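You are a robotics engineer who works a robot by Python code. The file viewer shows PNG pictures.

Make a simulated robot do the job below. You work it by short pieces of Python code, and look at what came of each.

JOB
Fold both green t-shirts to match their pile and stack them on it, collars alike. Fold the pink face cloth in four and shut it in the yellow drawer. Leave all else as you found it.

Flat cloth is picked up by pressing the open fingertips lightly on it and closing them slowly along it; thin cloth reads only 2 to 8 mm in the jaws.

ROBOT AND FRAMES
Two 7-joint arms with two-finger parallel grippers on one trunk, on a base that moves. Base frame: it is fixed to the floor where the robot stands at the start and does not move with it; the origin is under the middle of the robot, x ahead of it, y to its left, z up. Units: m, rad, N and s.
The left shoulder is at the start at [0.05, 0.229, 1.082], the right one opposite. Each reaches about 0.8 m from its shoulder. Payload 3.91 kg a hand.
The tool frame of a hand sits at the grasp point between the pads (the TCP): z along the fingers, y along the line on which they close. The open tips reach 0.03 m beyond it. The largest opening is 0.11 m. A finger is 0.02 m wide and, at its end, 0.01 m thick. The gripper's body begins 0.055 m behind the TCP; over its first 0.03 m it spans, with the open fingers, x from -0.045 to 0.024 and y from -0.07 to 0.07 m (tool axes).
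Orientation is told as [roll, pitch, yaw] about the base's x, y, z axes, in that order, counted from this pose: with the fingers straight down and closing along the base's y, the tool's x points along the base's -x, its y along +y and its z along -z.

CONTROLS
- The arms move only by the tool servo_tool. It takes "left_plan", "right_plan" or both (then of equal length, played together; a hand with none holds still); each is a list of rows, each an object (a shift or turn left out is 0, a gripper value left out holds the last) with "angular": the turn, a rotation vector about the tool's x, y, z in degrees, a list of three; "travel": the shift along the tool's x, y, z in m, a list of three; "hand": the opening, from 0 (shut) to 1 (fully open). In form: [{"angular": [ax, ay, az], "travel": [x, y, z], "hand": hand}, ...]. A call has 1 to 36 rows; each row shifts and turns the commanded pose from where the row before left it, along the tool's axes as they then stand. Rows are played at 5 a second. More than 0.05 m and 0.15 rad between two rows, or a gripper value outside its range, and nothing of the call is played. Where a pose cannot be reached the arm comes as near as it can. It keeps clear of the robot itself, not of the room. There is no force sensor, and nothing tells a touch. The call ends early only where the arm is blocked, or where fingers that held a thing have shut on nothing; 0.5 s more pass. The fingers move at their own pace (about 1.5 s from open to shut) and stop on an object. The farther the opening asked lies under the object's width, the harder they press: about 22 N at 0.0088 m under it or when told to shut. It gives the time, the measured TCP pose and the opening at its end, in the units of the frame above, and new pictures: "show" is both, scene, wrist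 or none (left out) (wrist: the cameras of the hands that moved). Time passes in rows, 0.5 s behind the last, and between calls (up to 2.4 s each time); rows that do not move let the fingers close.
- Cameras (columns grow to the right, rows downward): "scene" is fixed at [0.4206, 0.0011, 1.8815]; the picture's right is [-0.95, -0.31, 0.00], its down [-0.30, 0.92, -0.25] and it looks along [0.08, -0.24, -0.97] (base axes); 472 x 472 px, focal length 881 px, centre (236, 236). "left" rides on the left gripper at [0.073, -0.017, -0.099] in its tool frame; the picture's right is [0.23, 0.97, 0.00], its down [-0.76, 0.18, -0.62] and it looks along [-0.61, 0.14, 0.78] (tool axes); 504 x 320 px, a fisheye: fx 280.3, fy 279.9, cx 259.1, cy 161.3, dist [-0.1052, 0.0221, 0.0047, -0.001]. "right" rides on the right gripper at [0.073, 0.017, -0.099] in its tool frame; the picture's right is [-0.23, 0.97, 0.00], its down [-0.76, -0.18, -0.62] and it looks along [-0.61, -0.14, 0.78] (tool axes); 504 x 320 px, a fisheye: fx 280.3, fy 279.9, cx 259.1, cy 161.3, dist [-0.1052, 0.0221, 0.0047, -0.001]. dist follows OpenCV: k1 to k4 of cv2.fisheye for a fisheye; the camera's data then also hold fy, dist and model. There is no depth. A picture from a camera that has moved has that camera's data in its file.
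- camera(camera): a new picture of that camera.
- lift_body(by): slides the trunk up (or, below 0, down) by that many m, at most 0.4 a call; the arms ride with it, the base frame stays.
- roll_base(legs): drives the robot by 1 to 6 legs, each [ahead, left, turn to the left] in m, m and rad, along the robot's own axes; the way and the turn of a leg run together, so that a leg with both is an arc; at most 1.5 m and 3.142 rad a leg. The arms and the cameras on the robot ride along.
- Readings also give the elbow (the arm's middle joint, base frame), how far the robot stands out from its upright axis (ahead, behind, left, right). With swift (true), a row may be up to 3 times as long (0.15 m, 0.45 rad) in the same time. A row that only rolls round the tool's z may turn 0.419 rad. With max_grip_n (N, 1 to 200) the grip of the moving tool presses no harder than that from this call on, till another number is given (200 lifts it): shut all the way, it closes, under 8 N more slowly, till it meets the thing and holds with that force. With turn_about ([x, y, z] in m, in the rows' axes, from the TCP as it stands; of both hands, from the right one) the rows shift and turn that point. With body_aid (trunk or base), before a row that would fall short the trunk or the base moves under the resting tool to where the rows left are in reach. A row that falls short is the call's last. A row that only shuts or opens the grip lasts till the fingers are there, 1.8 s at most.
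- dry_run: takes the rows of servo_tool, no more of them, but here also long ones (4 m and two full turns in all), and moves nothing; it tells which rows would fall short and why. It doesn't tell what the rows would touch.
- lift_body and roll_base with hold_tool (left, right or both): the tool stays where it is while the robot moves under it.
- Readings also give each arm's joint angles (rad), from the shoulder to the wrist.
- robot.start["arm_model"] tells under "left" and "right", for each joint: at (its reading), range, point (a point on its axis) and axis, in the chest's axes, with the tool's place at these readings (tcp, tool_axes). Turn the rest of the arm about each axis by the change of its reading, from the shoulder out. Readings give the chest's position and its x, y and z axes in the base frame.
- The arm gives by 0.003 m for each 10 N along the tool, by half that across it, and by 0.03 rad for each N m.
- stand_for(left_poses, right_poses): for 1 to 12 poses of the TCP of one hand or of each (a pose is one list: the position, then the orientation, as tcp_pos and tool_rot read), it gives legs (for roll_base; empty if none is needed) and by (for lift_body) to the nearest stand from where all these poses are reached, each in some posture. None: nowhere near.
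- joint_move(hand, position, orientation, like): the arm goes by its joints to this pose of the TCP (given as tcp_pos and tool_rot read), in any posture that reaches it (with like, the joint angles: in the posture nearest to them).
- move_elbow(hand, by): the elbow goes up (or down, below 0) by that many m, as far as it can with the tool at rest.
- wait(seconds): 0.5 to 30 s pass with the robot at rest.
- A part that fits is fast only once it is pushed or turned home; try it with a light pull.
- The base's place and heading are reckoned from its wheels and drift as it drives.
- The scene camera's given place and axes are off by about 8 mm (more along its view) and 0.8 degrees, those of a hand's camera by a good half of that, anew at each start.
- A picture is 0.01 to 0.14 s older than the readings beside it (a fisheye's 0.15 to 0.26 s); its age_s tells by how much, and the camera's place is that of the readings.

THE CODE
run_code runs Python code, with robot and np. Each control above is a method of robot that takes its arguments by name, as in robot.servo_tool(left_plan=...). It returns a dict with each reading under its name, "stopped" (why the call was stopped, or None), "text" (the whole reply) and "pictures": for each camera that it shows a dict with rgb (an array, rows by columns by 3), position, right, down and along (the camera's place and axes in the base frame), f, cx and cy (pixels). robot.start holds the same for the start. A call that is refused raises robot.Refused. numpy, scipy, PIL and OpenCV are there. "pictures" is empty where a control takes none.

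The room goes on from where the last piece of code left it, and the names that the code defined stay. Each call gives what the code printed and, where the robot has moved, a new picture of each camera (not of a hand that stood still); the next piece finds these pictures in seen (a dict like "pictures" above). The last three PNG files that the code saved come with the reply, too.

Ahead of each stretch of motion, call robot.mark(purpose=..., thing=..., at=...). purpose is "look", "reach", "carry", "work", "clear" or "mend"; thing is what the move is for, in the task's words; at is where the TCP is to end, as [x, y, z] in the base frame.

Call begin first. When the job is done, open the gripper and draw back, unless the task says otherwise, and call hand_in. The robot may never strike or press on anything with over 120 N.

Request:
begin()

```text
The code runs in /workdir/runs/start0.
time: 0.0
left_tcp_pos: [0.4149, -0.0328, 0.9813]
left_tool_rot: [0.002, -0.004, -0.004]
left_finger_gap: 0.1099
left_joint angles: [1.717, 0.159, -1.459, 1.58, 1.714, -1.703, 1.435]
left_elbow: [0.3559, 0.2591, 1.1291]
right_tcp_pos: [0.3006, -0.3427, 0.9629]
right_tool_rot: [-0.005, 0.009, -0.002]
right_finger_gap: 0.1099
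right_joint angles: [0.059, 1.88, 0.075, 2.302, 1.892, -1.473, 0.719]
right_elbow: [0.064, -0.524, 1.178]
trunk travel left (down, up): [-0.302, 0.201]
robot x, y, heading: [-0.0013, 0.0021, 0.0]
stands out: [0.46, 0.3, 0.32, 0.6]
chest position: [0.0001, 0.0001, 1.0819]
chest axes: [[1.0, 0.0, 0.0], [0.0, 1.0, 0.0], [0.0, 0.0, 1.0]]
at 0 s; pictures: scene, right, left
```

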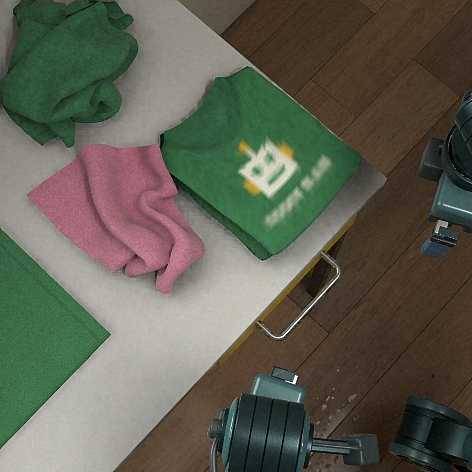

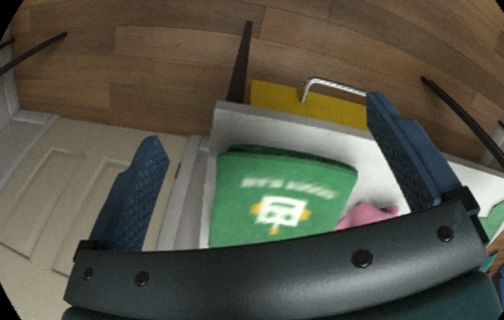

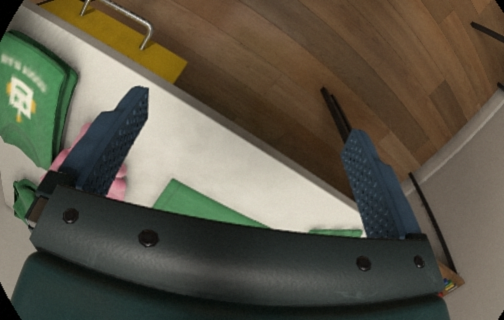

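```python
import os, json
print(os.getcwd(), os.listdir('.'))
for k,v in robot.start.items():
    if k=='pictures':
        for c,p in v.items():
            print(c,{kk:(vv if kk!='rgb' else vv.shape) for kk,vv in p.items()})
    else: print(k, v)
print([m for m in dir(robot) if not m.startswith('_')])
from PIL import Image
for c,p in robot.start['pictures'].items():
    im=Image.fromarray(p['rgb']); im.resize((im.width*2,im.height*2),Image.LANCZOS).save(f's_{c}.png')
```

```text
/workdir/runs/start0 ['now.json', '.link', '.new', '.mark', '.shown', 'printed.txt', 'pics']
stopped None
text time: 0.0
left_tcp_pos: [0.4149, -0.0328, 0.9813]
left_tool_rot: [0.002, -0.004, -0.004]
left_finger_gap: 0.1099
left_joint angles: [1.717, 0.159, -1.459, 1.58, 1.714, -1.703, 1.435]
left_elbow: [0.3559, 0.2591, 1.1291]
right_tcp_pos: [0.3006, -0.3427, 0.9629]
right_tool_rot: [-0.005, 0.009, -0.002]
right_finger_gap: 0.1099
right_joint angles: [0.059, 1.88, 0.075, 2.302, 1.892, -1.473, 0.719]
right_elbow: [0.064, -0.524, 1.178]
trunk travel left (down, up): [-0.302, 0.201]
robot x, y, heading: [-0.0013, 0.0021, 0.0]
stands out: [0.46, 0.3, 0.32, 0.6]
chest position: [0.0001, 0.0001, 1.0819]
chest axes: [[1.0, 0.0, 0.0], [0.0, 1.0, 0.0], [0.0, 0.0, 1.0]]
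time 0.0
left_tcp_pos [0.4149, -0.0328, 0.9813]
left_tool_rot [0.002, -0.004, -0.004]
left_finger_gap 0.1099
left_joint angles [1.717, 0.159, -1.459, 1.58, 1.714, -1.703, 1.435]
left_elbow [0.3559, 0.2591, 1.1291]
right_tcp_pos [0.3006, -0.3427, 0.9629]
right_tool_rot [-0.005, 0.009, -0.002]
right_finger_gap 0.1099
right_joint angles [0.059, 1.88, 0.075, 2.302, 1.892, -1.473, 0.719]
right_elbow [0.064, -0.524, 1.178]
trunk travel left (down, up) [-0.302, 0.201]
robot x, y, heading [-0.0013, 0.0021, 0.0]
stands out [0.46, 0.3, 0.32, 0.6]
chest position [0.0001, 0.0001, 1.0819]
chest axes [[1.0, 0.0, 0.0], [0.0, 1.0, 0.0], [0.0, 0.0, 1.0]]
scene {'position': array([4.2060e-01, 1.1000e-03, 1.8815e+00]), 'right': array([-0.9505, -0.3106,  0.    ]), 'down': array([-0.3007,  0.9202, -0.2508]), 'along': array([ 0.0779, -0.2384, -0.968 ]), 'f': 880.8, 'cx': 236.0, 'cy': 236.0, 'age_s': 0.043, 'rgb': (472, 472, 3)}
right {'position': array([ 0.2285, -0.326 ,  1.0621]), 'right': array([ 0.2299,  0.9732, -0.0052]), 'down': array([ 0.7653, -0.1776,  0.6187]), 'along': array([ 0.6012, -0.1462, -0.7856]), 'f': 280.3, 'cx': 259.1, 'cy': 161.3, 'fy': 279.9, 'dist': array([-0.1052,  0.0221,  0.0047, -0.001 ]), 'model': 'fisheye', 'age_s': 0.22, 'rgb': (320, 504, 3)}
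left {'position': array([ 0.3412, -0.0503,  1.0801]), 'right': array([-0.2237,  0.9747,  0.0022]), 'down': array([0.759 , 0.1728, 0.6277]), 'along': array([ 0.6113,  0.1421, -0.7785]), 'f': 280.3, 'cx': 259.1, 'cy': 161.3, 'fy': 279.9, 'dist': array([-0.1052,  0.0221,  0.0047, -0.001 ]), 'model': 'fisheye', 'age_s': 0.163, 'rgb': (320, 504, 3)}
arm_model {'left': {'at': [1.71705, 0.15917, -1.45962, 1.58022, 1.71391, -1.70396, 1.43501], 'range': [[-1.15192, 2.96706], [-0.40143, 2.56563], [-2.56563, 2.56563], [0.03491, 2.51327], [-2.86234, 2.86234], [-2.00713, 2.00713], [-3.00197, 3.00197]], 'point': [[0.05, 0.1646, 0.0], [0.05, 0.229, 0.0], [0.1408, 0.2437, 0.0134], [0.3556, 0.2585, 0.0473], [0.3877, 0.1672, 0.0628], [0.4143, -0.0333, 0.0896], [0.4145, -0.0332, 0.0346]], 'axis': [[0.0, -1.0, 0.0], [-0.1458, 0.0, 0.9893], [-0.9768, -0.1586, -0.144], [0.1623, -0.1095, -0.9806], [-0.1305, 0.9827, -0.1313], [-0.9912, -0.1322, -0.0038], [-0.0036, -0.002, 1.0]], 'slides': [False, False, False, False, False, False, False], 'tcp': [0.415, -0.0329, -0.1004], 'tool_axes': [[-1.0, 0.0032, -0.0036], [0.0032, 1.0, 0.002], [0.0036, 0.002, -1.0]]}, 'right': {'at': [0.05969, 1.88007, 0.07435, 2.30226, 1.89264, -1.47393, 0.71855], 'range': [[-1.15192, 2.96706], [-0.40143, 2.56563], [-2.56563, 2.56563], [0.03491, 2.51327], [-2.86234, 2.86234], [-2.00713, 2.00713], [-3.00197, 3.00197]], 'point': [[0.05, -0.1646, 0.0], [0.05, -0.229, 0.0], [0.0483, -0.3176, 0.0283], [0.0642, -0.5238, 0.0968], [0.1492, -0.475, 0.0928], [0.3021, -0.3418, 0.0712], [0.3017, -0.3421, 0.0162]], 'axis': [[0.0, -1.0, 0.0], [-0.9982, 0.0, -0.0596], [-0.0181, -0.9526, 0.3038], [-0.1307, 0.3035, 0.9438], [0.7498, 0.6531, -0.1061], [0.6566, -0.7542, -0.0017], [-0.0082, -0.0049, -1.0]], 'slides': [False, False, False, False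, False, False, False], 'tcp': [0.3006, -0.3427, -0.1188], 'tool_axes': [[-1.0, 0.0023, 0.0082], [0.0023, 1.0, -0.0049], [-0.0082, -0.0049, -1.0]]}}
['Refused', 'start']
at 0 s; pictures: s_scene.png, s_right.png, s_left.png
```

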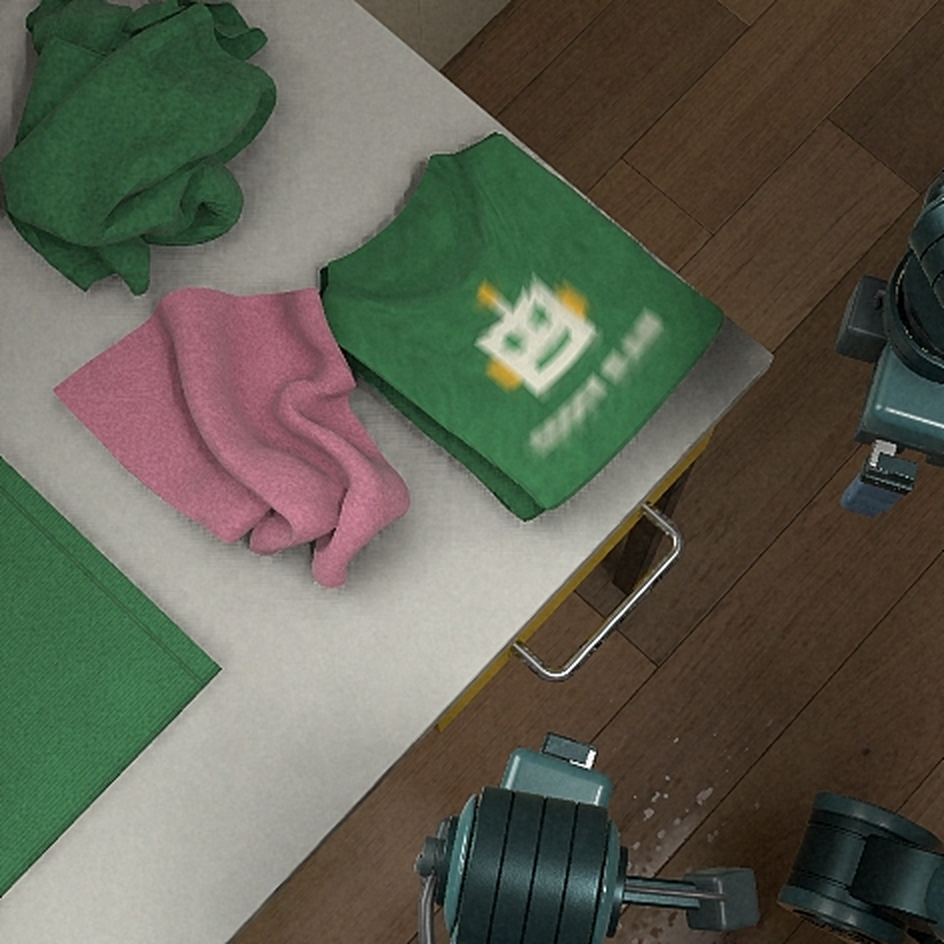

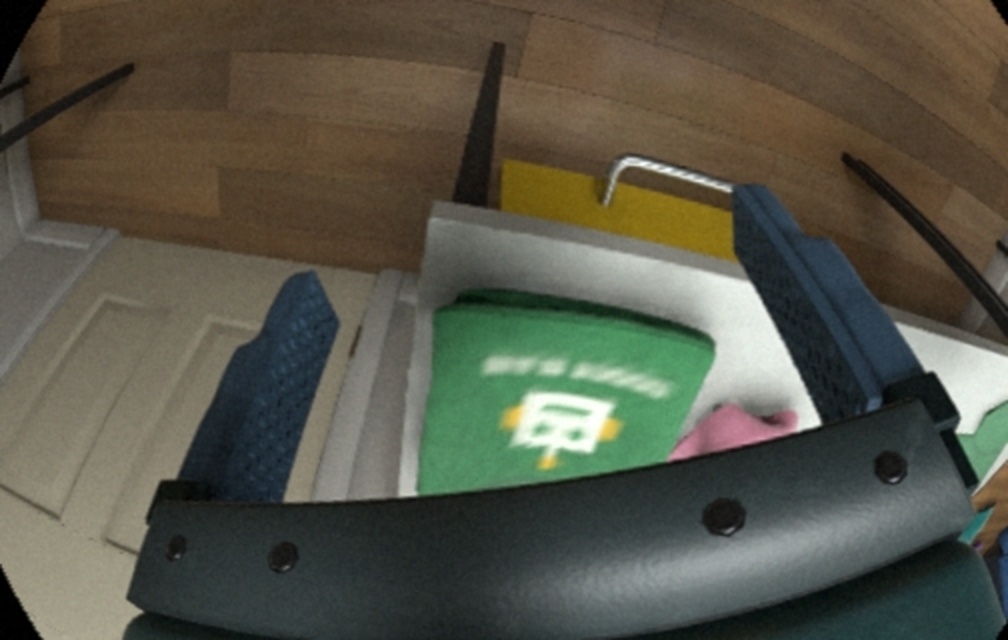

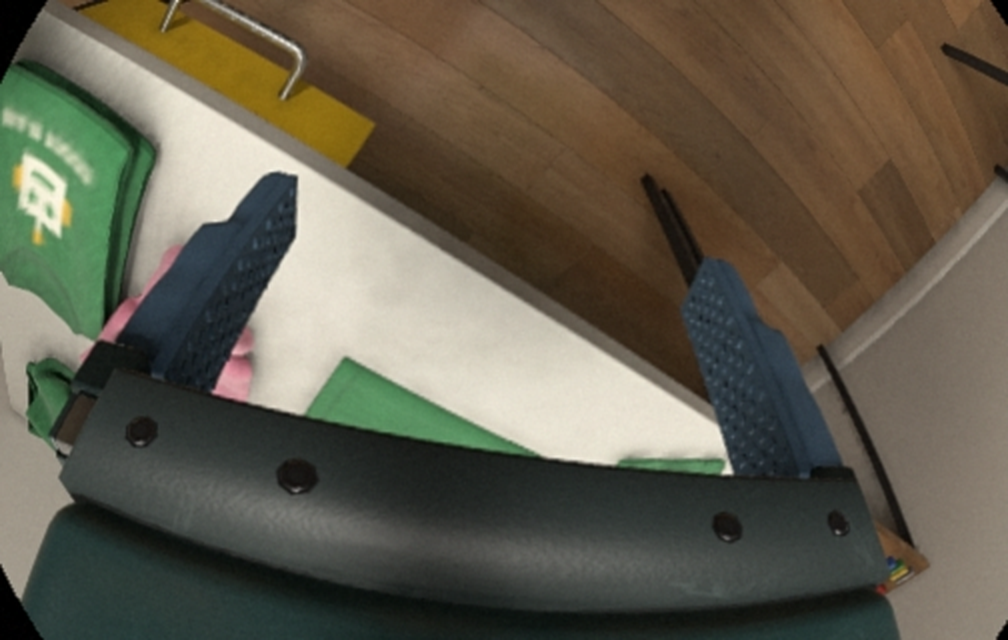

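```python
import cv2, numpy as np
from PIL import Image, ImageDraw
from scipy.spatial.transform import Rotation as Rot
np.set_printoptions(precision=4,suppress=True)
def camR(p): 
    M=np.array([p['right'],p['down'],p['along']],float).T
    u,s,vt=np.linalg.svd(M); return u@vt
def ray(p,u,v):
    if p.get('model')=='fisheye':
        K=np.array([[p['f'],0,p['cx']],[0,p['fy'],p['cy']],[0,0,1.]])
        xd=(u-p['cx'])/p['f']; yd=(v-p['cy'])/p['fy']; r=np.hypot(xd,yd); th=r; k=p['dist']
        for i in range(30):
            th=th-(th*(1+k[0]*th**2+k[1]*th**4+k[2]*th**6+k[3]*th**8)-r)/(1+3*k[0]*th**2+5*k[1]*th**4+7*k[2]*th**6+9*k[3]*th**8)
        d=np.array([np.sin(th)*xd/max(r,1e-9),np.sin(th)*yd/max(r,1e-9),np.cos(th)])
    else:
        d=np.array([(u-p['cx'])/p['f'],(v-p['cy'])/p['f'],1.]); d/=np.linalg.norm(d)
    return np.array(p['position'],float),camR(p)@d
def proj(p,P):
    P=np.asarray(P,float); q=(P-np.array(p['position']))@camR(p)
    if p.get('model')=='fisheye':
        r=np.hypot(q[...,0],q[...,1]); th=np.arctan2(r,q[...,2]); k=p['dist']
        td=th*(1+k[0]*th**2+k[1]*th**4+k[2]*th**6+k[3]*th**8)
        td=np.where(th>1.5,9,td)
        return np.stack([p['cx']+p['f']*td*q[...,0]/np.maximum(r,1e-9),p['cy']+p['fy']*td*q[...,1]/np.maximum(r,1e-9)],-1)
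    return np.stack([p['cx']+p['f']*q[...,0]/q[...,2],p['cy']+p['f']*q[...,1]/q[...,2]],-1)
def onz(p,u,v,z):
    o,d=ray(p,u,v); return o+d*(z-o[2])/d[2]
def tri(obs):
    A=np.zeros((3,3));b=np.zeros(3);rs=[]
    for p,u,v in obs:
        o,d=ray(p,u,v);M=np.eye(3)-np.outer(d,d);A+=M;b+=M@o;rs.append((o,M))
    X=np.linalg.solve(A,b); return X,[round(float(np.linalg.norm(M@(X-o))),4) for o,M in rs]
P0=robot.start['pictures'];S,L,R=P0['scene'],P0['left'],P0['right']
print('table corner',tri([(S,386,179),(R,217.5,109)]))
print('shirt corner',tri([(S,110.5,334),(L,173,179)]))
print('handle R base',tri([(S,323,254),(R,303,102),(L,82,15)]))
print('handle L base',tri([(S,258,324),(L,142,49)]))
print('handle L corner',tri([(S,278,338),(L,151,27)]))
print('handle R corner',tri([(S,339,271),(R,311,80)]))
print('pile FL',tri([(S,272,255),(R,356,174),(L,68,70)]))
print('pile FR',tri([(S,361,158),(R,217,156)]))
print('robot head',tri([(S,268,167),(R,281,211),(L,21,97)]))
for z in (0.72,0.75,0.78):
    print(z,[onz(S,u,v,z) for u,v in [(386,179),(115,471),(178,0)]])
```

```text
table corner (array([ 0.3478, -0.3983,  0.8039]), [0.0021, 0.0021])
shirt corner (array([ 0.614 , -0.1037,  0.8062]), [0.0058, 0.0058])
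handle R base (array([ 0.4012, -0.3024,  0.7233]), [0.0089, 0.0053, 0.0066])
handle L base (array([ 0.4473, -0.1727,  0.7654]), [0.0006, 0.0006])
handle L corner (array([ 0.4176, -0.1638,  0.7642]), [0.0008, 0.0008])
handle R corner (array([ 0.37  , -0.2869,  0.7177]), [0.0056, 0.0056])
pile FL (array([ 0.4587, -0.257 ,  0.8184]), [0.0059, 0.0048, 0.0015])
pile FR (array([ 0.3869, -0.4064,  0.832 ]), [0.0033, 0.0033])
robot head (array([ 0.497 , -0.3595,  0.8255]), [0.0029, 0.0027, 0.0038])
0.72 [array([ 0.3419, -0.427 ,  0.72  ]), array([0.5645, 0.057 , 0.72  ]), array([ 0.7056, -0.5978,  0.72  ])]
0.75 [array([ 0.3439, -0.416 ,  0.75  ]), array([0.5608, 0.0555, 0.75  ]), array([ 0.6983, -0.5823,  0.75  ])]
0.78 [array([ 0.3459, -0.4049,  0.78  ]), array([0.5571, 0.0541, 0.78  ]), array([ 0.6909, -0.5669,  0.78  ])]
at 0 s; pictures: none, as the robot has not moved
```

```python
ZT=0.80
def setT(C,ang):
    global TC,TA,TB,TANG
    TC=np.array(C,float);TANG=ang;TA=np.array([np.cos(ang),np.sin(ang)]);TB=np.array([-np.sin(ang),np.cos(ang)])
setT([0.347,-0.398],np.radians(-24.9))
def W(a,b,z): 
    xy=TC+a*TA+b*TB; return np.array([xy[0],xy[1],z])
def T(P): 
    d=np.asarray(P)[:2]-TC; return np.array([d@TA,d@TB,P[2]])
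def ortho(p,z=None,ar=(-0.2,0.9),br=(-0.2,1.4),res=0.002,grid=0.1,name=None):
    z=ZT if z is None else z
    a=np.arange(ar[1],ar[0],-res);b=np.arange(br[1],br[0],-res)
    A,B=np.meshgrid(a,b,indexing='ij')
    Pw=np.stack([TC[0]+A*TA[0]+B*TB[0],TC[1]+A*TA[1]+B*TB[1],np.full_like(A,z)],-1)
    uv=proj(p,Pw).astype(np.float32)
    im=cv2.remap(p['rgb'],uv[...,0],uv[...,1],cv2.INTER_CUBIC)
    if grid:
        ov=im.copy()
        for x in np.arange(np.ceil(ar[0]/grid)*grid,ar[1],grid):
            r=int(round((ar[1]-x)/res));cv2.line(ov,(0,r),(im.shape[1],r),(255,255,0),1)
        for y in np.arange(np.ceil(br[0]/grid)*grid,br[1],grid):
            c=int(round((br[1]-y)/res));cv2.line(ov,(c,0),(c,im.shape[0]),(255,255,0),1)
        im=cv2.addWeighted(ov,0.3,im,0.7,0)
        for x in np.arange(np.ceil(ar[0]/grid)*grid,ar[1],grid):
            r=int(round((ar[1]-x)/res));cv2.putText(im,f'{x:.2f}',(2,r-2),0,0.38,(255,60,60),1)
        for y in np.arange(np.ceil(br[0]/grid)*grid,br[1],grid):
            c=int(round((br[1]-y)/res));cv2.putText(im,f'{y:.2f}',(c+2,11),0,0.38,(255,60,60),1)
    if name: Image.fromarray(im).save(name)
    return im
ortho(S,ar=(-0.15,0.6),br=(-0.1,0.7),res=0.001,grid=0.05,name='o1.png')
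ortho(L,br=(-0.2,1.8),name='o2.png');ortho(R,br=(-0.2,1.8),name='o3.png')
print(T(onz(L,323,89,0)),T(onz(R,249,22,0)),T(onz(R,423,78,0)),T(onz(L,411,174,0)),T(onz(L,473,24,0)),T(onz(R,190,137,0)),T(np.zeros(3)))
```

```text
[0.0522 0.8211 0.    ] [0.0345 0.0063 0.    ] [0.0437 0.8239 0.    ] [0.0558 1.6278 0.    ] [-0.8076  1.1511  0.    ] [ 0.6074 -0.1654  0.    ] [-0.4823  0.2149  0.    ]
at 0 s; pictures: o1.png, o2.png, o3.png
```

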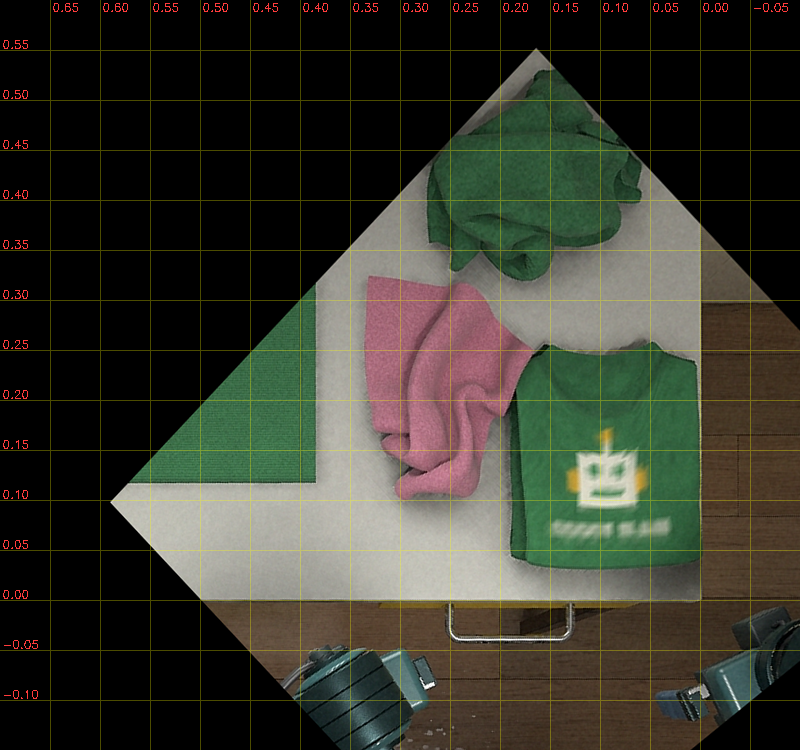

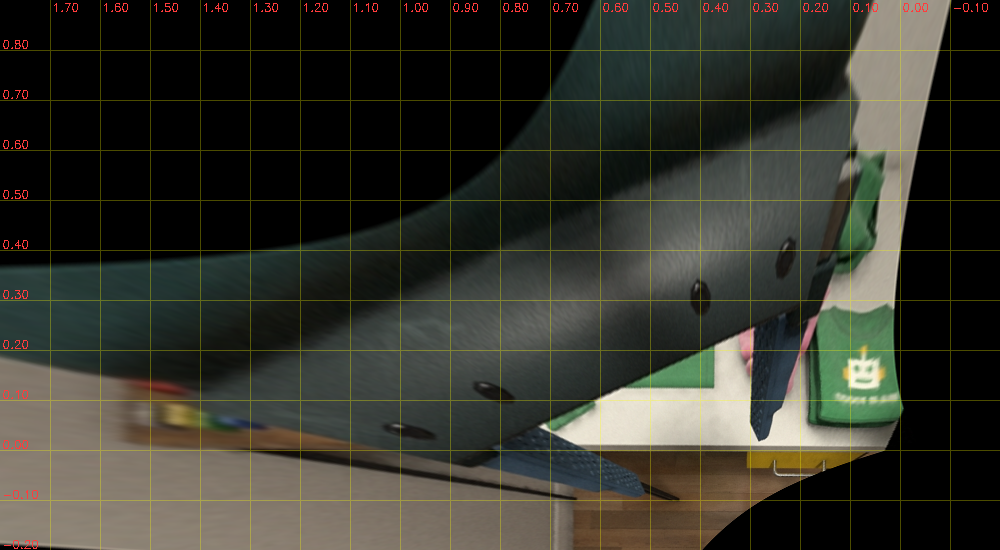

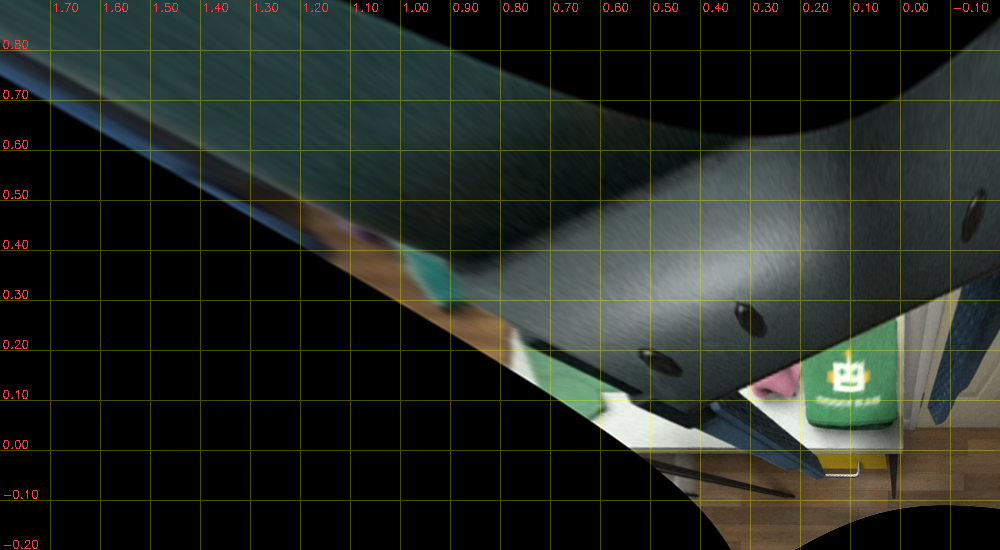

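```python
AM=robot.start['arm_model']
for h in ('left','right'):
    p=np.array(AM[h]['point']);print(h,np.linalg.norm(p[3]-p[1]),np.linalg.norm(p[5]-p[3]),np.linalg.norm(np.array(AM[h]['tcp'])-p[5]))
R0=np.diag([-1.,1,-1])
def rpy2R(r): return Rot.from_euler('xyz',r).as_matrix()@R0
def R2rpy(M): return Rot.from_matrix(M@R0.T).as_euler('xyz')
print(rpy2R(robot.start['left_tool_rot']),AM['left']['tool_axes'])
for a in (0.25,0.3,0.35,0.4,0.45,0.5,0.55):
    try:
        r=robot.stand_for(left_poses=[list(W(a,0.75,0.83))+[0,0,TANG]],right_poses=[list(W(a,0.40,0.83))+[0,0,TANG]])
        print(a,r['text'])
    except Exception as e: print(a,e)
im=Image.fromarray(S['rgb'][370:,330:]).resize((142*6,102*6),Image.LANCZOS);im.point(lambda v:min(255,v*2)).save('z.png')
```

```text
left 0.3106427208224909 0.30063635841328307 0.1900017105186161
right 0.31061056002653875 0.3006256309764688 0.19000805246094177
[[-1.     0.004  0.004]
 [ 0.004  1.     0.002]
 [-0.004  0.002 -1.   ]] [[-1.0, 0.0032, -0.0036], [0.0032, 1.0, 0.002], [0.0036, 0.002, -1.0]]
0.25 legs: [[0.3, 0.075, 0.0], [0.0, 0.0, -0.262]]
by: 0.0
0.3 legs: [[0.45, 0.15, 0.0], [0.0, 0.0, -0.262]]
by: 0.0
0.35 legs: [[0.45, 0.15, 0.0], [0.0, 0.0, -0.262]]
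by: 0.0
0.4 legs: [[0.45, 0.15, 0.0], [0.0, 0.0, -0.524]]
by: 0.0
0.45 legs: [[0.45, 0.15, 0.0], [0.0, 0.0, -0.262]]
by: -0.1
0.5 legs: None
by: None
0.55 legs: None
by: None
at 0 s; pictures: scene, z.png
```

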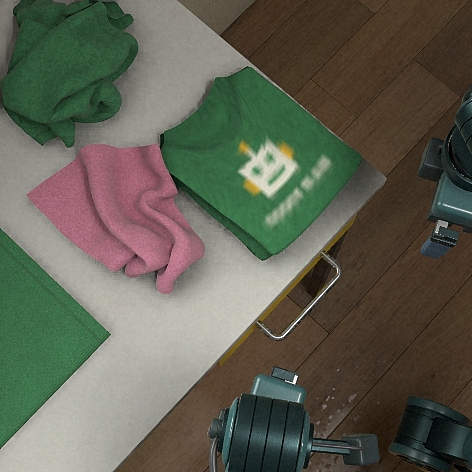

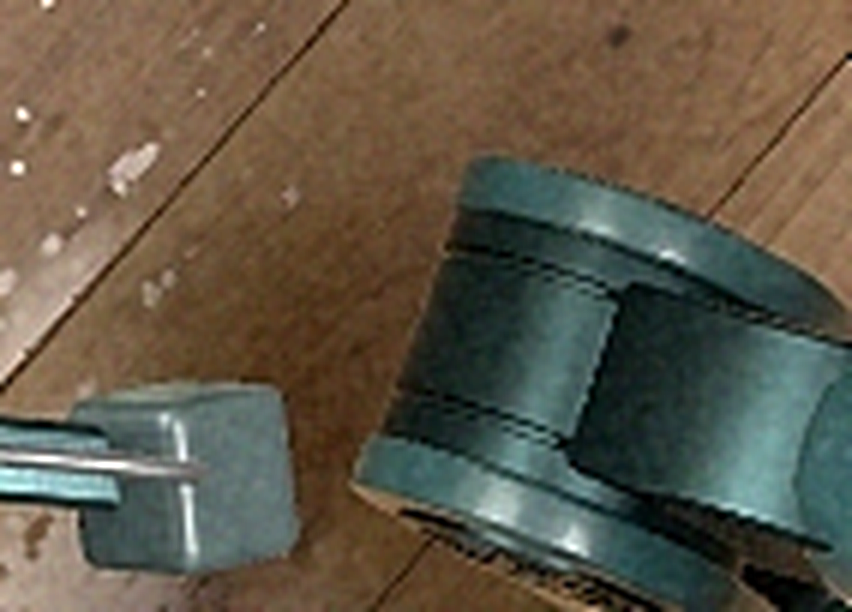

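```python
def snap(c,n=6):
    ps=[robot.camera(camera=c)['pictures'][c] for i in range(n)]
    p=dict(ps[-1]);p['rgb']=np.mean([q['rgb'].astype(float) for q in ps],0).round().astype(np.uint8);return p
S0=snap('scene');L0=snap('left');R0p=snap('right')
d=W(-0.21,0.56,0)[:2]-np.array([-0.0013,0.0021]);th=TANG
V=np.array([[np.sin(th),-(1-np.cos(th))],[1-np.cos(th),np.sin(th)]])/th
leg=np.linalg.solve(V,d);print(d,leg)
robot.mark(purpose='reach',thing='flat green t-shirt',at=[float(x) for x in W(0.2,0.53,0.98)])
r=robot.roll_base(legs=[[float(leg[0]),float(leg[1]),float(th)]])
print(r['text']);print({k:v for k,v in r['pictures']['scene'].items() if k!='rgb'})
```

```text
[0.3936 0.1963] [0.3447 0.2787]
time: 2.9
left_tcp_pos: [0.7644, -0.009, 0.9808]
left_tool_rot: [0.002, -0.002, -0.434]
left_finger_gap: 0.1099
left_joint angles: [1.717, 0.159, -1.459, 1.58, 1.714, -1.703, 1.435]
left_elbow: [0.8307, 0.281, 1.129]
right_tcp_pos: [0.5308, -0.2426, 0.9627]
right_tool_rot: [-0.005, 0.009, -0.433]
right_finger_gap: 0.1099
right_joint angles: [0.059, 1.88, 0.075, 2.302, 1.892, -1.473, 0.719]
right_elbow: [0.2399, -0.3088, 1.179]
trunk travel left (down, up): [-0.302, 0.201]
robot x, y, heading: [0.4033, 0.1909, -0.433]
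stands out: [0.46, 0.3, 0.32, 0.6]
chest position: [0.4009, 0.1941, 1.0817]
chest axes: [[0.9086, -0.4176, -0.0007], [0.4176, 0.9086, -0.0005], [0.0009, 0.0001, 1.0]]
{'position': array([0.4206, 0.0011, 1.8815]), 'right': array([-0.9505, -0.3106,  0.    ]), 'down': array([-0.3007,  0.9202, -0.2508]), 'along': array([ 0.0779, -0.2384, -0.968 ]), 'f': 880.8, 'cx': 236.0, 'cy': 236.0, 'age_s': 0.045}
at 3 s; pictures: scene, right, left
```

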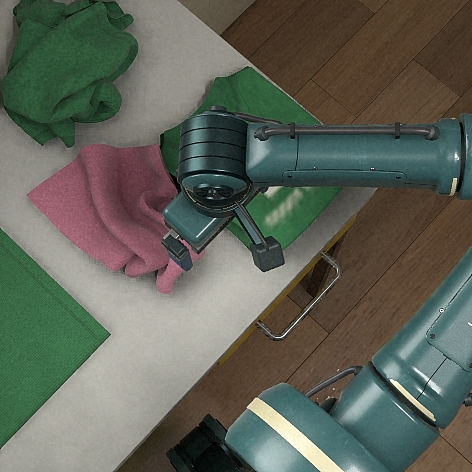

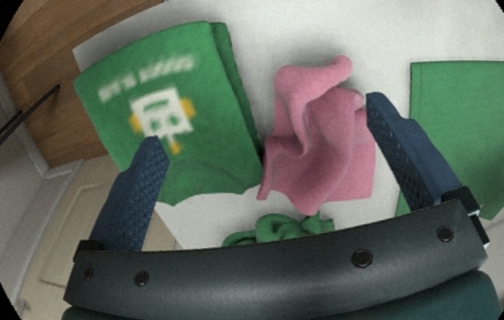

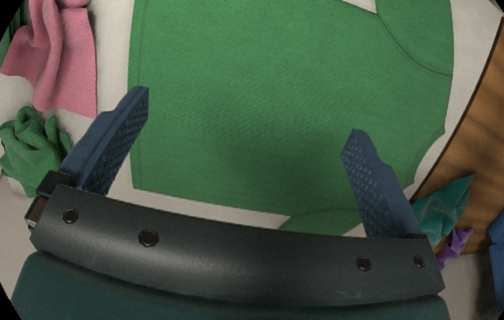

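```python
S1=snap('scene');L1=snap('left');R1=snap('right')
ortho(L1,ar=(-0.05,0.65),br=(0.0,1.0),res=0.001,grid=0.05,name='o1.png')
ortho(R1,ar=(-0.05,0.65),br=(-0.1,0.9),res=0.001,grid=0.05,name='o2.png')
def big(p,name,k=3,box=None):
    im=Image.fromarray(p['rgb'])
    if box: im=im.crop(box)
    im.resize((im.width*k,im.height*k),Image.LANCZOS).save(name)
big(R1,'z.png')
print(T(np.array([0.4033,0.1909,0])),T(r['left_tcp_pos']),T(r['right_tcp_pos']))
```

```text
[-0.1969  0.5579  0.    ] [0.2148 0.5286 0.9808] [0.1013 0.2183 0.9627]
at 3 s; pictures: o1.png, o2.png, z.png
```

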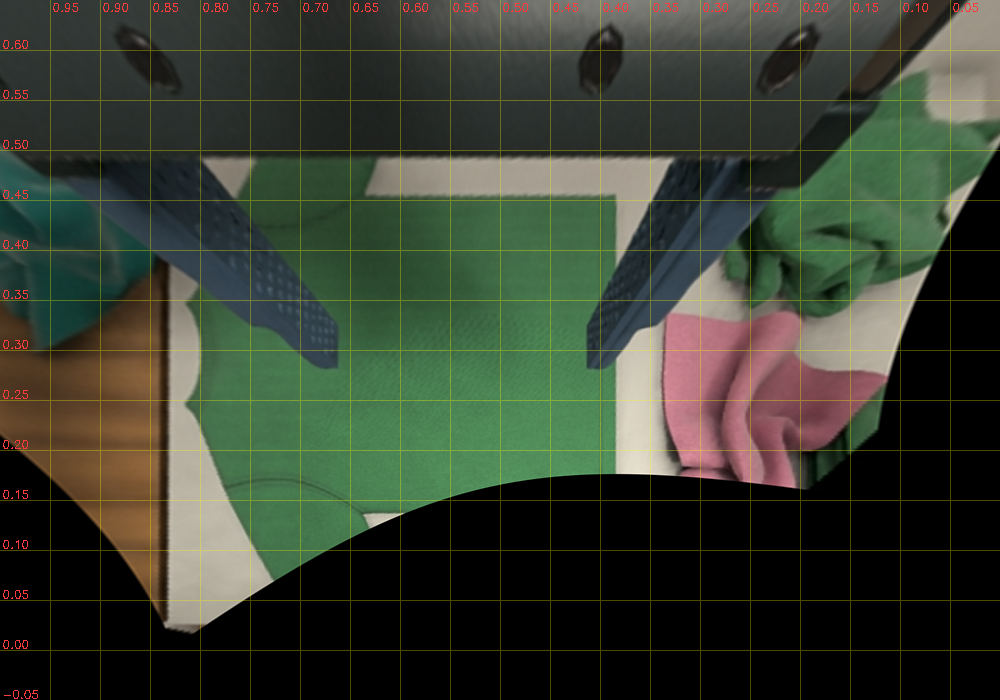

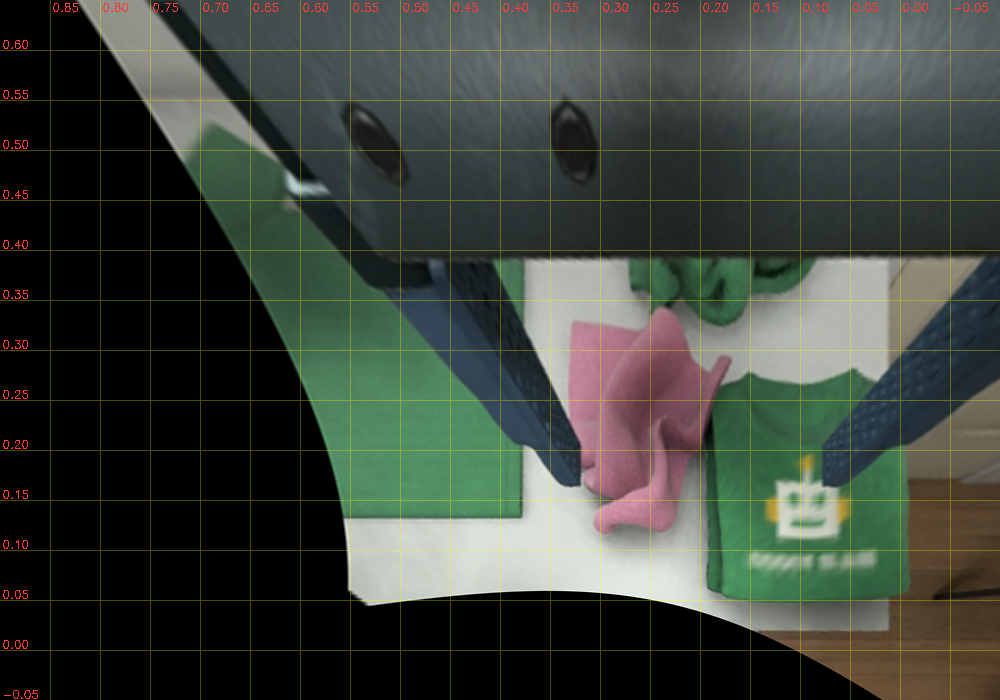

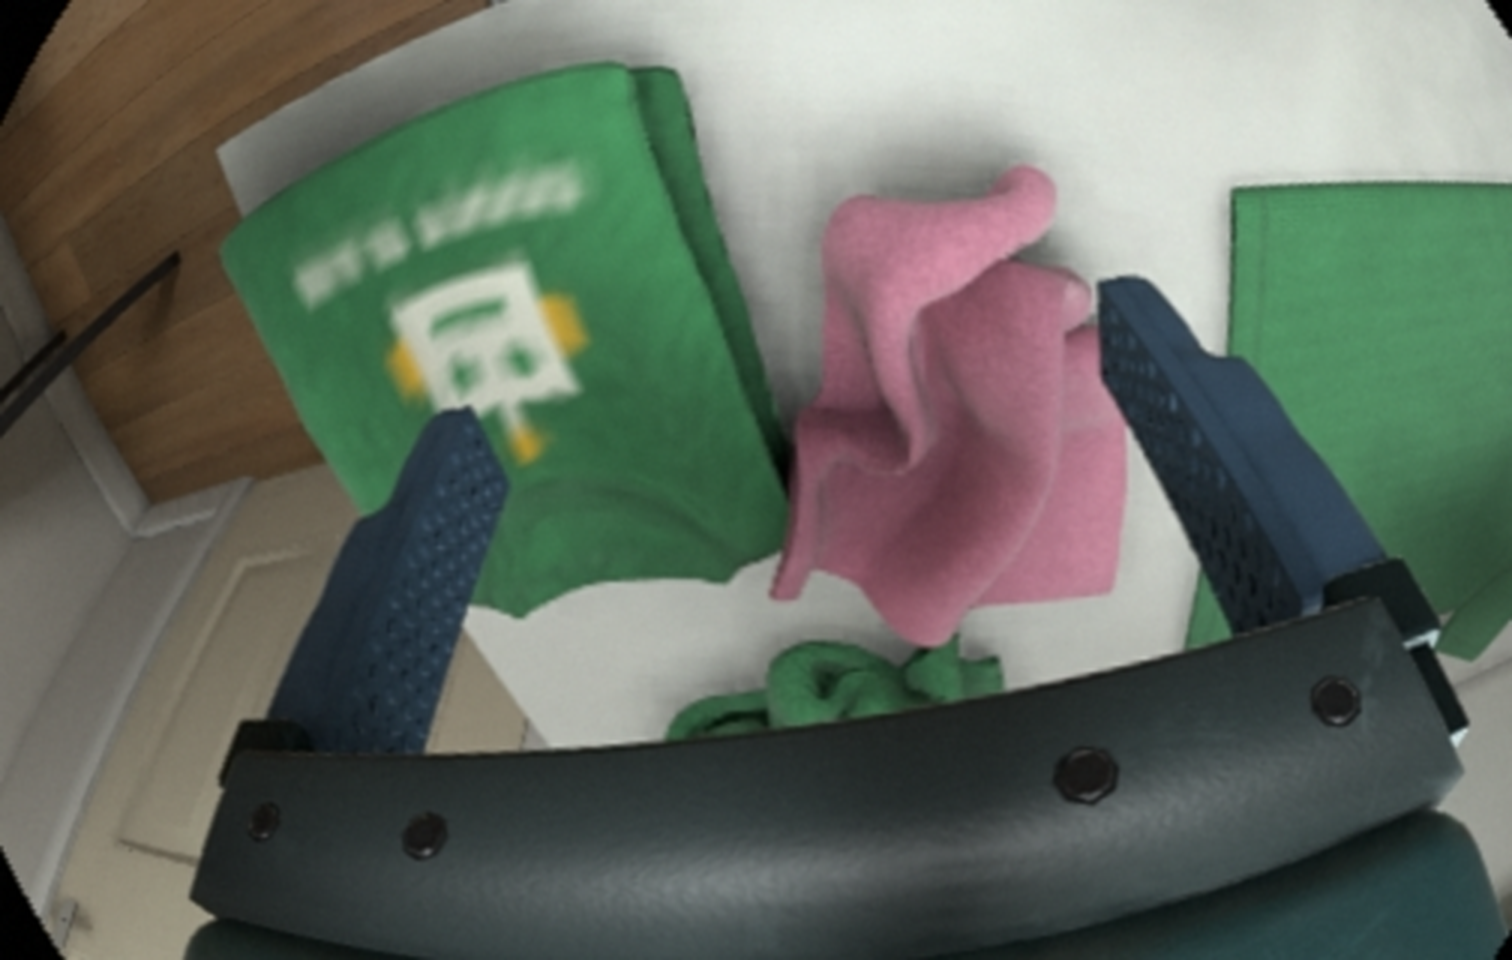

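```python
def crops(items,name,h=14,k=8,cols=6):
    tiles=[]
    for p,u,v,lab in items:
        M=np.array([[1/k,0,u-h],[0,1/k,v-h]],float)
        t=cv2.warpAffine(p['rgb'],M,(2*h*k,2*h*k),flags=cv2.INTER_CUBIC|cv2.WARP_INVERSE_MAP)
        t=np.ascontiguousarray(t);c=h*k
        for a,b in [((c-12,c),(c-4,c)),((c+4,c),(c+12,c)),((c,c-12),(c,c-4)),((c,c+4),(c,c+12))]: cv2.line(t,a,b,(255,0,0),1)
        cv2.putText(t,f'{lab} {u:.1f},{v:.1f}',(2,12),0,0.42,(255,255,0),1);tiles.append(t)
    while len(tiles)%cols: tiles.append(np.zeros_like(tiles[0]))
    Image.fromarray(np.vstack([np.hstack(tiles[i:i+cols]) for i in range(0,len(tiles),cols)])).save(name)
CAM=dict(S=S0,L0=L0,R0=R0p,L1=L1,R1=R1)
OB={'hemN':[('S',110.5,334),('L0',173,179),('R1',410.5,62)],
'pink':[('S',26,195),('L1',95.5,117),('R1',371,197)],
'tc':[('S',386,179),('R0',217.5,109),('R1',72.5,50)],
'hemF':[('L1',132.5,189)],
'ant':[('S',242,146),('R0',273.5,231),('L0',19,119),('R1',175.5,148)],
'headBL':[('S',269,197),('R0',306,202),('R1',175,87)],
'slv':[('R1',490,219)],
'pit':[('L1',277,229),('R1',479,217)],
'pitN':[('L1',376,14)],
'tip':[('L1',148,88),('L1',358,130),('R1',156,137),('R1',368,93)]}
crops([(CAM[c],u,v,k+c) for k,o in OB.items() for c,u,v in o],'z.png')
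```

```text
at 3 s; pictures: z.png
```

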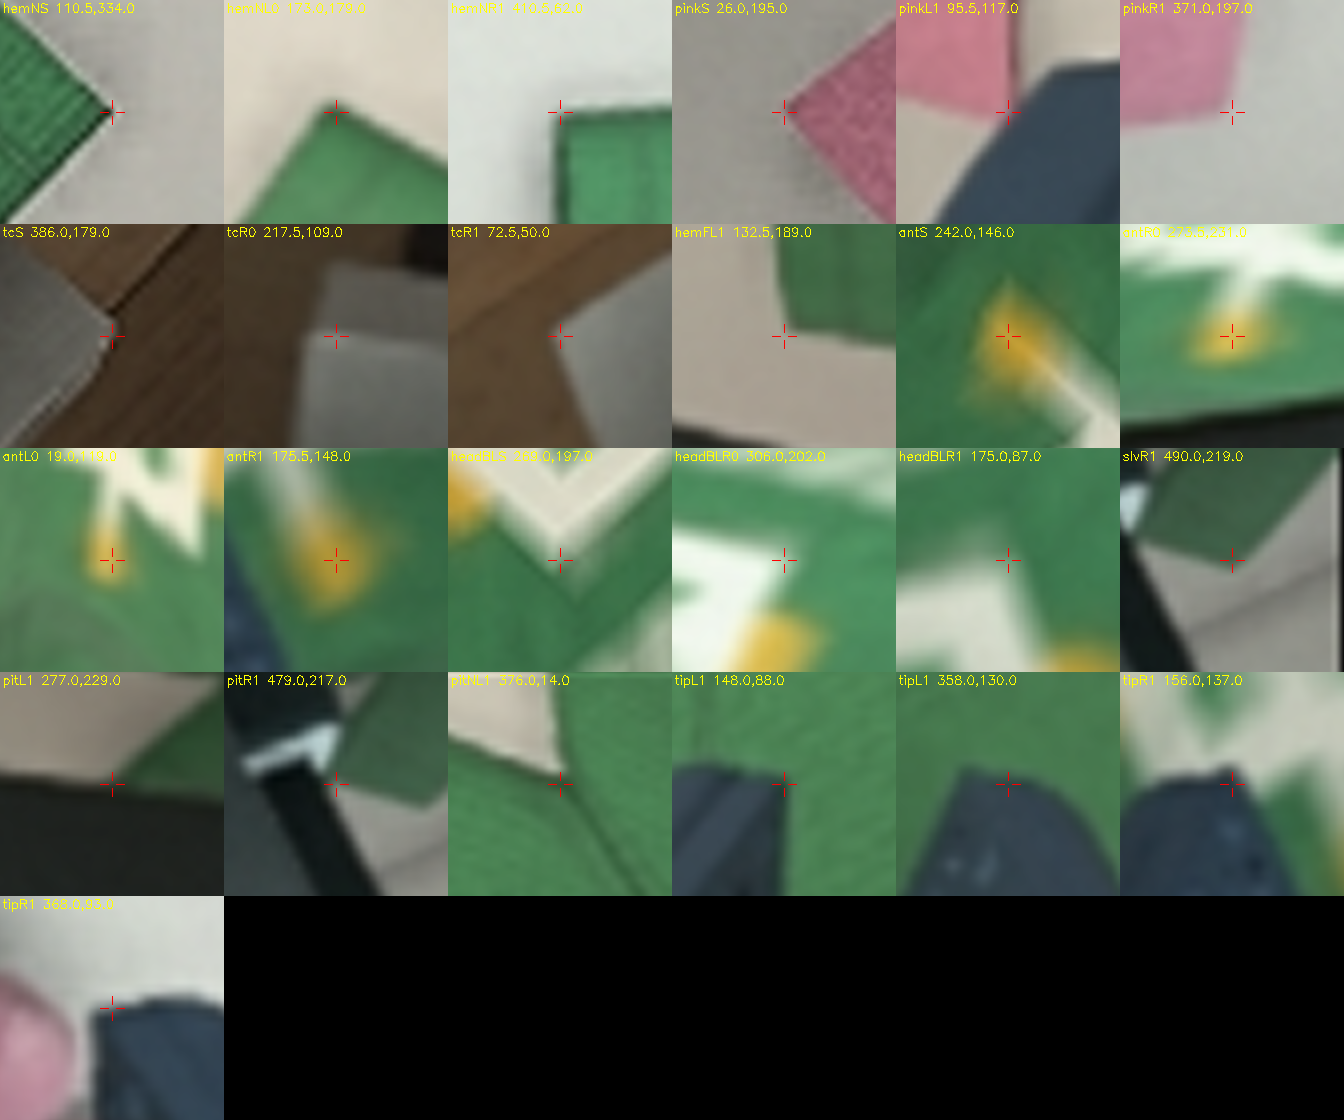

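```python
from scipy.optimize import least_squares
OB={'hemN':[('S',110.5,334),('L0',172.3,177.5),('R1',409.8,62)],
'pink':[('S',26,195),('L1',96.3,118.6),('R1',370.6,198)],
'tc':[('S',386.3,177.3),('R0',214,108.3),('R1',71.5,49.5)],
'ant':[('S',242.4,146.4),('R0',273.3,231.4),('L0',18.3,118.5),('R1',175.3,148.4)],
'headBL':[('S',269,196.5),('R0',306.3,200.8),('R1',175,87)]}
# edge pixels (table front edge, top) picked by gradient along a predicted line
def corr(p,dp,dr,drift=None):
    q=dict(p);Rm=camR(p);pos=np.array(p['position'])+Rm@dp;Rm=Rm@Rot.from_rotvec(dr).as_matrix()
    if drift is not None:
        Rz=Rot.from_rotvec([0,0,drift[2]]).as_matrix();c=np.array([0.4,0.19,0]);pos=Rz@(pos-c)+c+np.array([drift[0],drift[1],0]);Rm=Rz@Rm
    q['position']=pos;q['right'],q['down'],q['along']=Rm.T;return q
names=list(OB)
def cams(x):
    return dict(S=corr(S0,x[0:3],x[3:6],x[18:21]),L0=corr(L0,x[6:9],x[9:12],x[18:21]),L1=corr(L1,x[6:9],x[9:12]),R0=corr(R0p,x[12:15],x[15:18],x[18:21]),R1=corr(R1,x[12:15],x[15:18]))
def res(x):
    C=cams(x);out=[];zt=x[21];Pn=x[22:].reshape(-1,3)
    for i,n in enumerate(names):
        for c,u,v in OB[n]: out+=list((proj(C[c],Pn[i])-[u,v])/(0.7 if c=='S' else 1.5))
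    out+=[(Pn[0,2]-zt-0.002)/0.001,(Pn[1,2]-zt-0.002)/0.001,(Pn[2,2]-zt)/0.0005]
    out+=list(x[0:3]/[0.006,0.006,0.012])+list(x[3:6]/0.01)+list(x[6:9]/0.004)+list(x[9:12]/0.006)+list(x[12:15]/0.004)+list(x[15:18]/0.006)+list(x[18:21]/[0.01,0.01,0.01])
    return np.array(out)
x0=np.r_[np.zeros(21),0.8,np.concatenate([tri([(CAM[c],u,v) for c,u,v in OB[n]])[0] for n in names])]
sol=least_squares(res,x0);x=sol.x;cov=np.linalg.inv(sol.jac.T@sol.jac)
print(x[:21].reshape(-1,3),x[21],np.sqrt(cov[21,21]),sol.cost);print([T(p) for p in x[22:].reshape(-1,3)]);print(res(x)[:32])
XC=x.copy()
for h,p,pts in (('left',L1,[(148,86.5),(352.5,128)]),('right',R1,[(156,134.5),(365,93.5)])):
    Rt=rpy2R(r[h+'_tool_rot']);tp=np.array(r[h+'_tcp_pos'])
    for (u,v) in pts:
        o,d=ray(p,u,v);o=Rt.T@(o-tp);d=Rt.T@d;print(h,o+d*(0.03-o[2])/d[2])
```

```text
[[-0.0017 -0.0023  0.0074]
 [ 0.0074 -0.0037  0.0046]
 [ 0.0029 -0.0004  0.0011]
 [ 0.0004  0.0028  0.0002]
 [-0.0025  0.001  -0.0013]
 [ 0.0005 -0.001  -0.0007]
 [ 0.0055  0.0023  0.0016]] 0.785059221762497 0.005409115737812133 2.3205511619803008
[array([0.1371, 0.3845, 0.787 ]), array([0.3455, 0.3311, 0.7872]), array([ 0.019 , -0.005 ,  0.7851]), array([0.1769, 0.1007, 0.8198]), array([0.1073, 0.1271, 0.8185])]
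[ 0.1637 -0.2294  0.3768 -0.1158  0.4575  0.0945 -0.0067 -0.0644  0.0891
  0.1672 -0.0865 -0.4197  0.1458  0.0368  0.0032  0.2016  0.1926  0.0348
 -0.0163  0.0213  0.0059  0.0254 -0.0262 -0.127   0.0094  0.0679 -0.325
  0.183  -0.0901 -0.08   -0.5842  0.0071]
left [ 0.0091 -0.063   0.03  ]
left [0.0085 0.0523 0.03  ]
right [ 0.0055 -0.0607  0.03  ]
right [0.0046 0.0586 0.03  ]
at 3 s; pictures: none, as the robot has not moved
```

```python
r1=r
def res2(y):
    x=y[:-2];xt,yt=y[-2:];out=list(res(x));C=cams(x)
    for h,c,pts in (('left','L1',[(148,86.5),(352.5,128)]),('right','R1',[(156,134.5),(365,93.5)])):
        Rt=rpy2R(r1[h+'_tool_rot']);tp=np.array(r1[h+'_tcp_pos'])
        for s,(u,v) in zip((-1,1),pts): out+=list((proj(C[c],tp+Rt@[xt,s*yt,0.03])-[u,v])/1.5)
    out+=[(xt-0.007)/0.003,(yt-0.056)/0.002];return np.array(out)
sol=least_squares(res2,np.r_[XC,0.007,0.056]);XC=sol.x[:-2];print(XC[:21].reshape(-1,3),XC[21],sol.x[-2:],sol.cost)
def fix(p,c):
    if c=='scene': return corr(p,XC[0:3],XC[3:6],XC[18:21])
    return corr(p,XC[6:9],XC[9:12]) if c=='left' else corr(p,XC[12:15],XC[15:18])
C=cams(XC);ZT=0.785
c0=onz(C['S'],386.3,177.3,ZT);c1=onz(C['S'],113,471,ZT);d=c1-c0;print(c0,np.degrees(np.arctan2(-d[0],d[1])))
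setT(c0[:2],np.arctan2(-d[0],d[1]))
ortho(C['L1'],z=ZT+0.002,ar=(-0.05,0.65),br=(0.0,1.0),res=0.001,grid=0.05,name='o1.png')
ortho(C['R1'],z=ZT+0.002,ar=(-0.05,0.65),br=(-0.1,0.9),res=0.001,grid=0.05,name='o2.png')
ortho(C['S'],z=0.818,ar=(-0.05,0.35),br=(-0.05,0.35),res=0.0005,grid=0.05,name='o3.png')
print(T(np.array([0.4033,0.1909,0])))
```

```text
[[-0.0021 -0.0014  0.0087]
 [ 0.0054 -0.0051  0.008 ]
 [ 0.0037  0.002   0.0019]
 [ 0.0042  0.0077  0.0037]
 [ 0.0004 -0.0031  0.0015]
 [-0.0031 -0.0011 -0.0002]
 [ 0.0051  0.0022  0.0026]] 0.781123992017953 [0.0078 0.0578] 6.996219485395589
[ 0.3633 -0.4061  0.785 ] -24.995927348521693
[-0.216  0.558  0.   ]
at 3 s; pictures: o1.png, o2.png, o3.png
```

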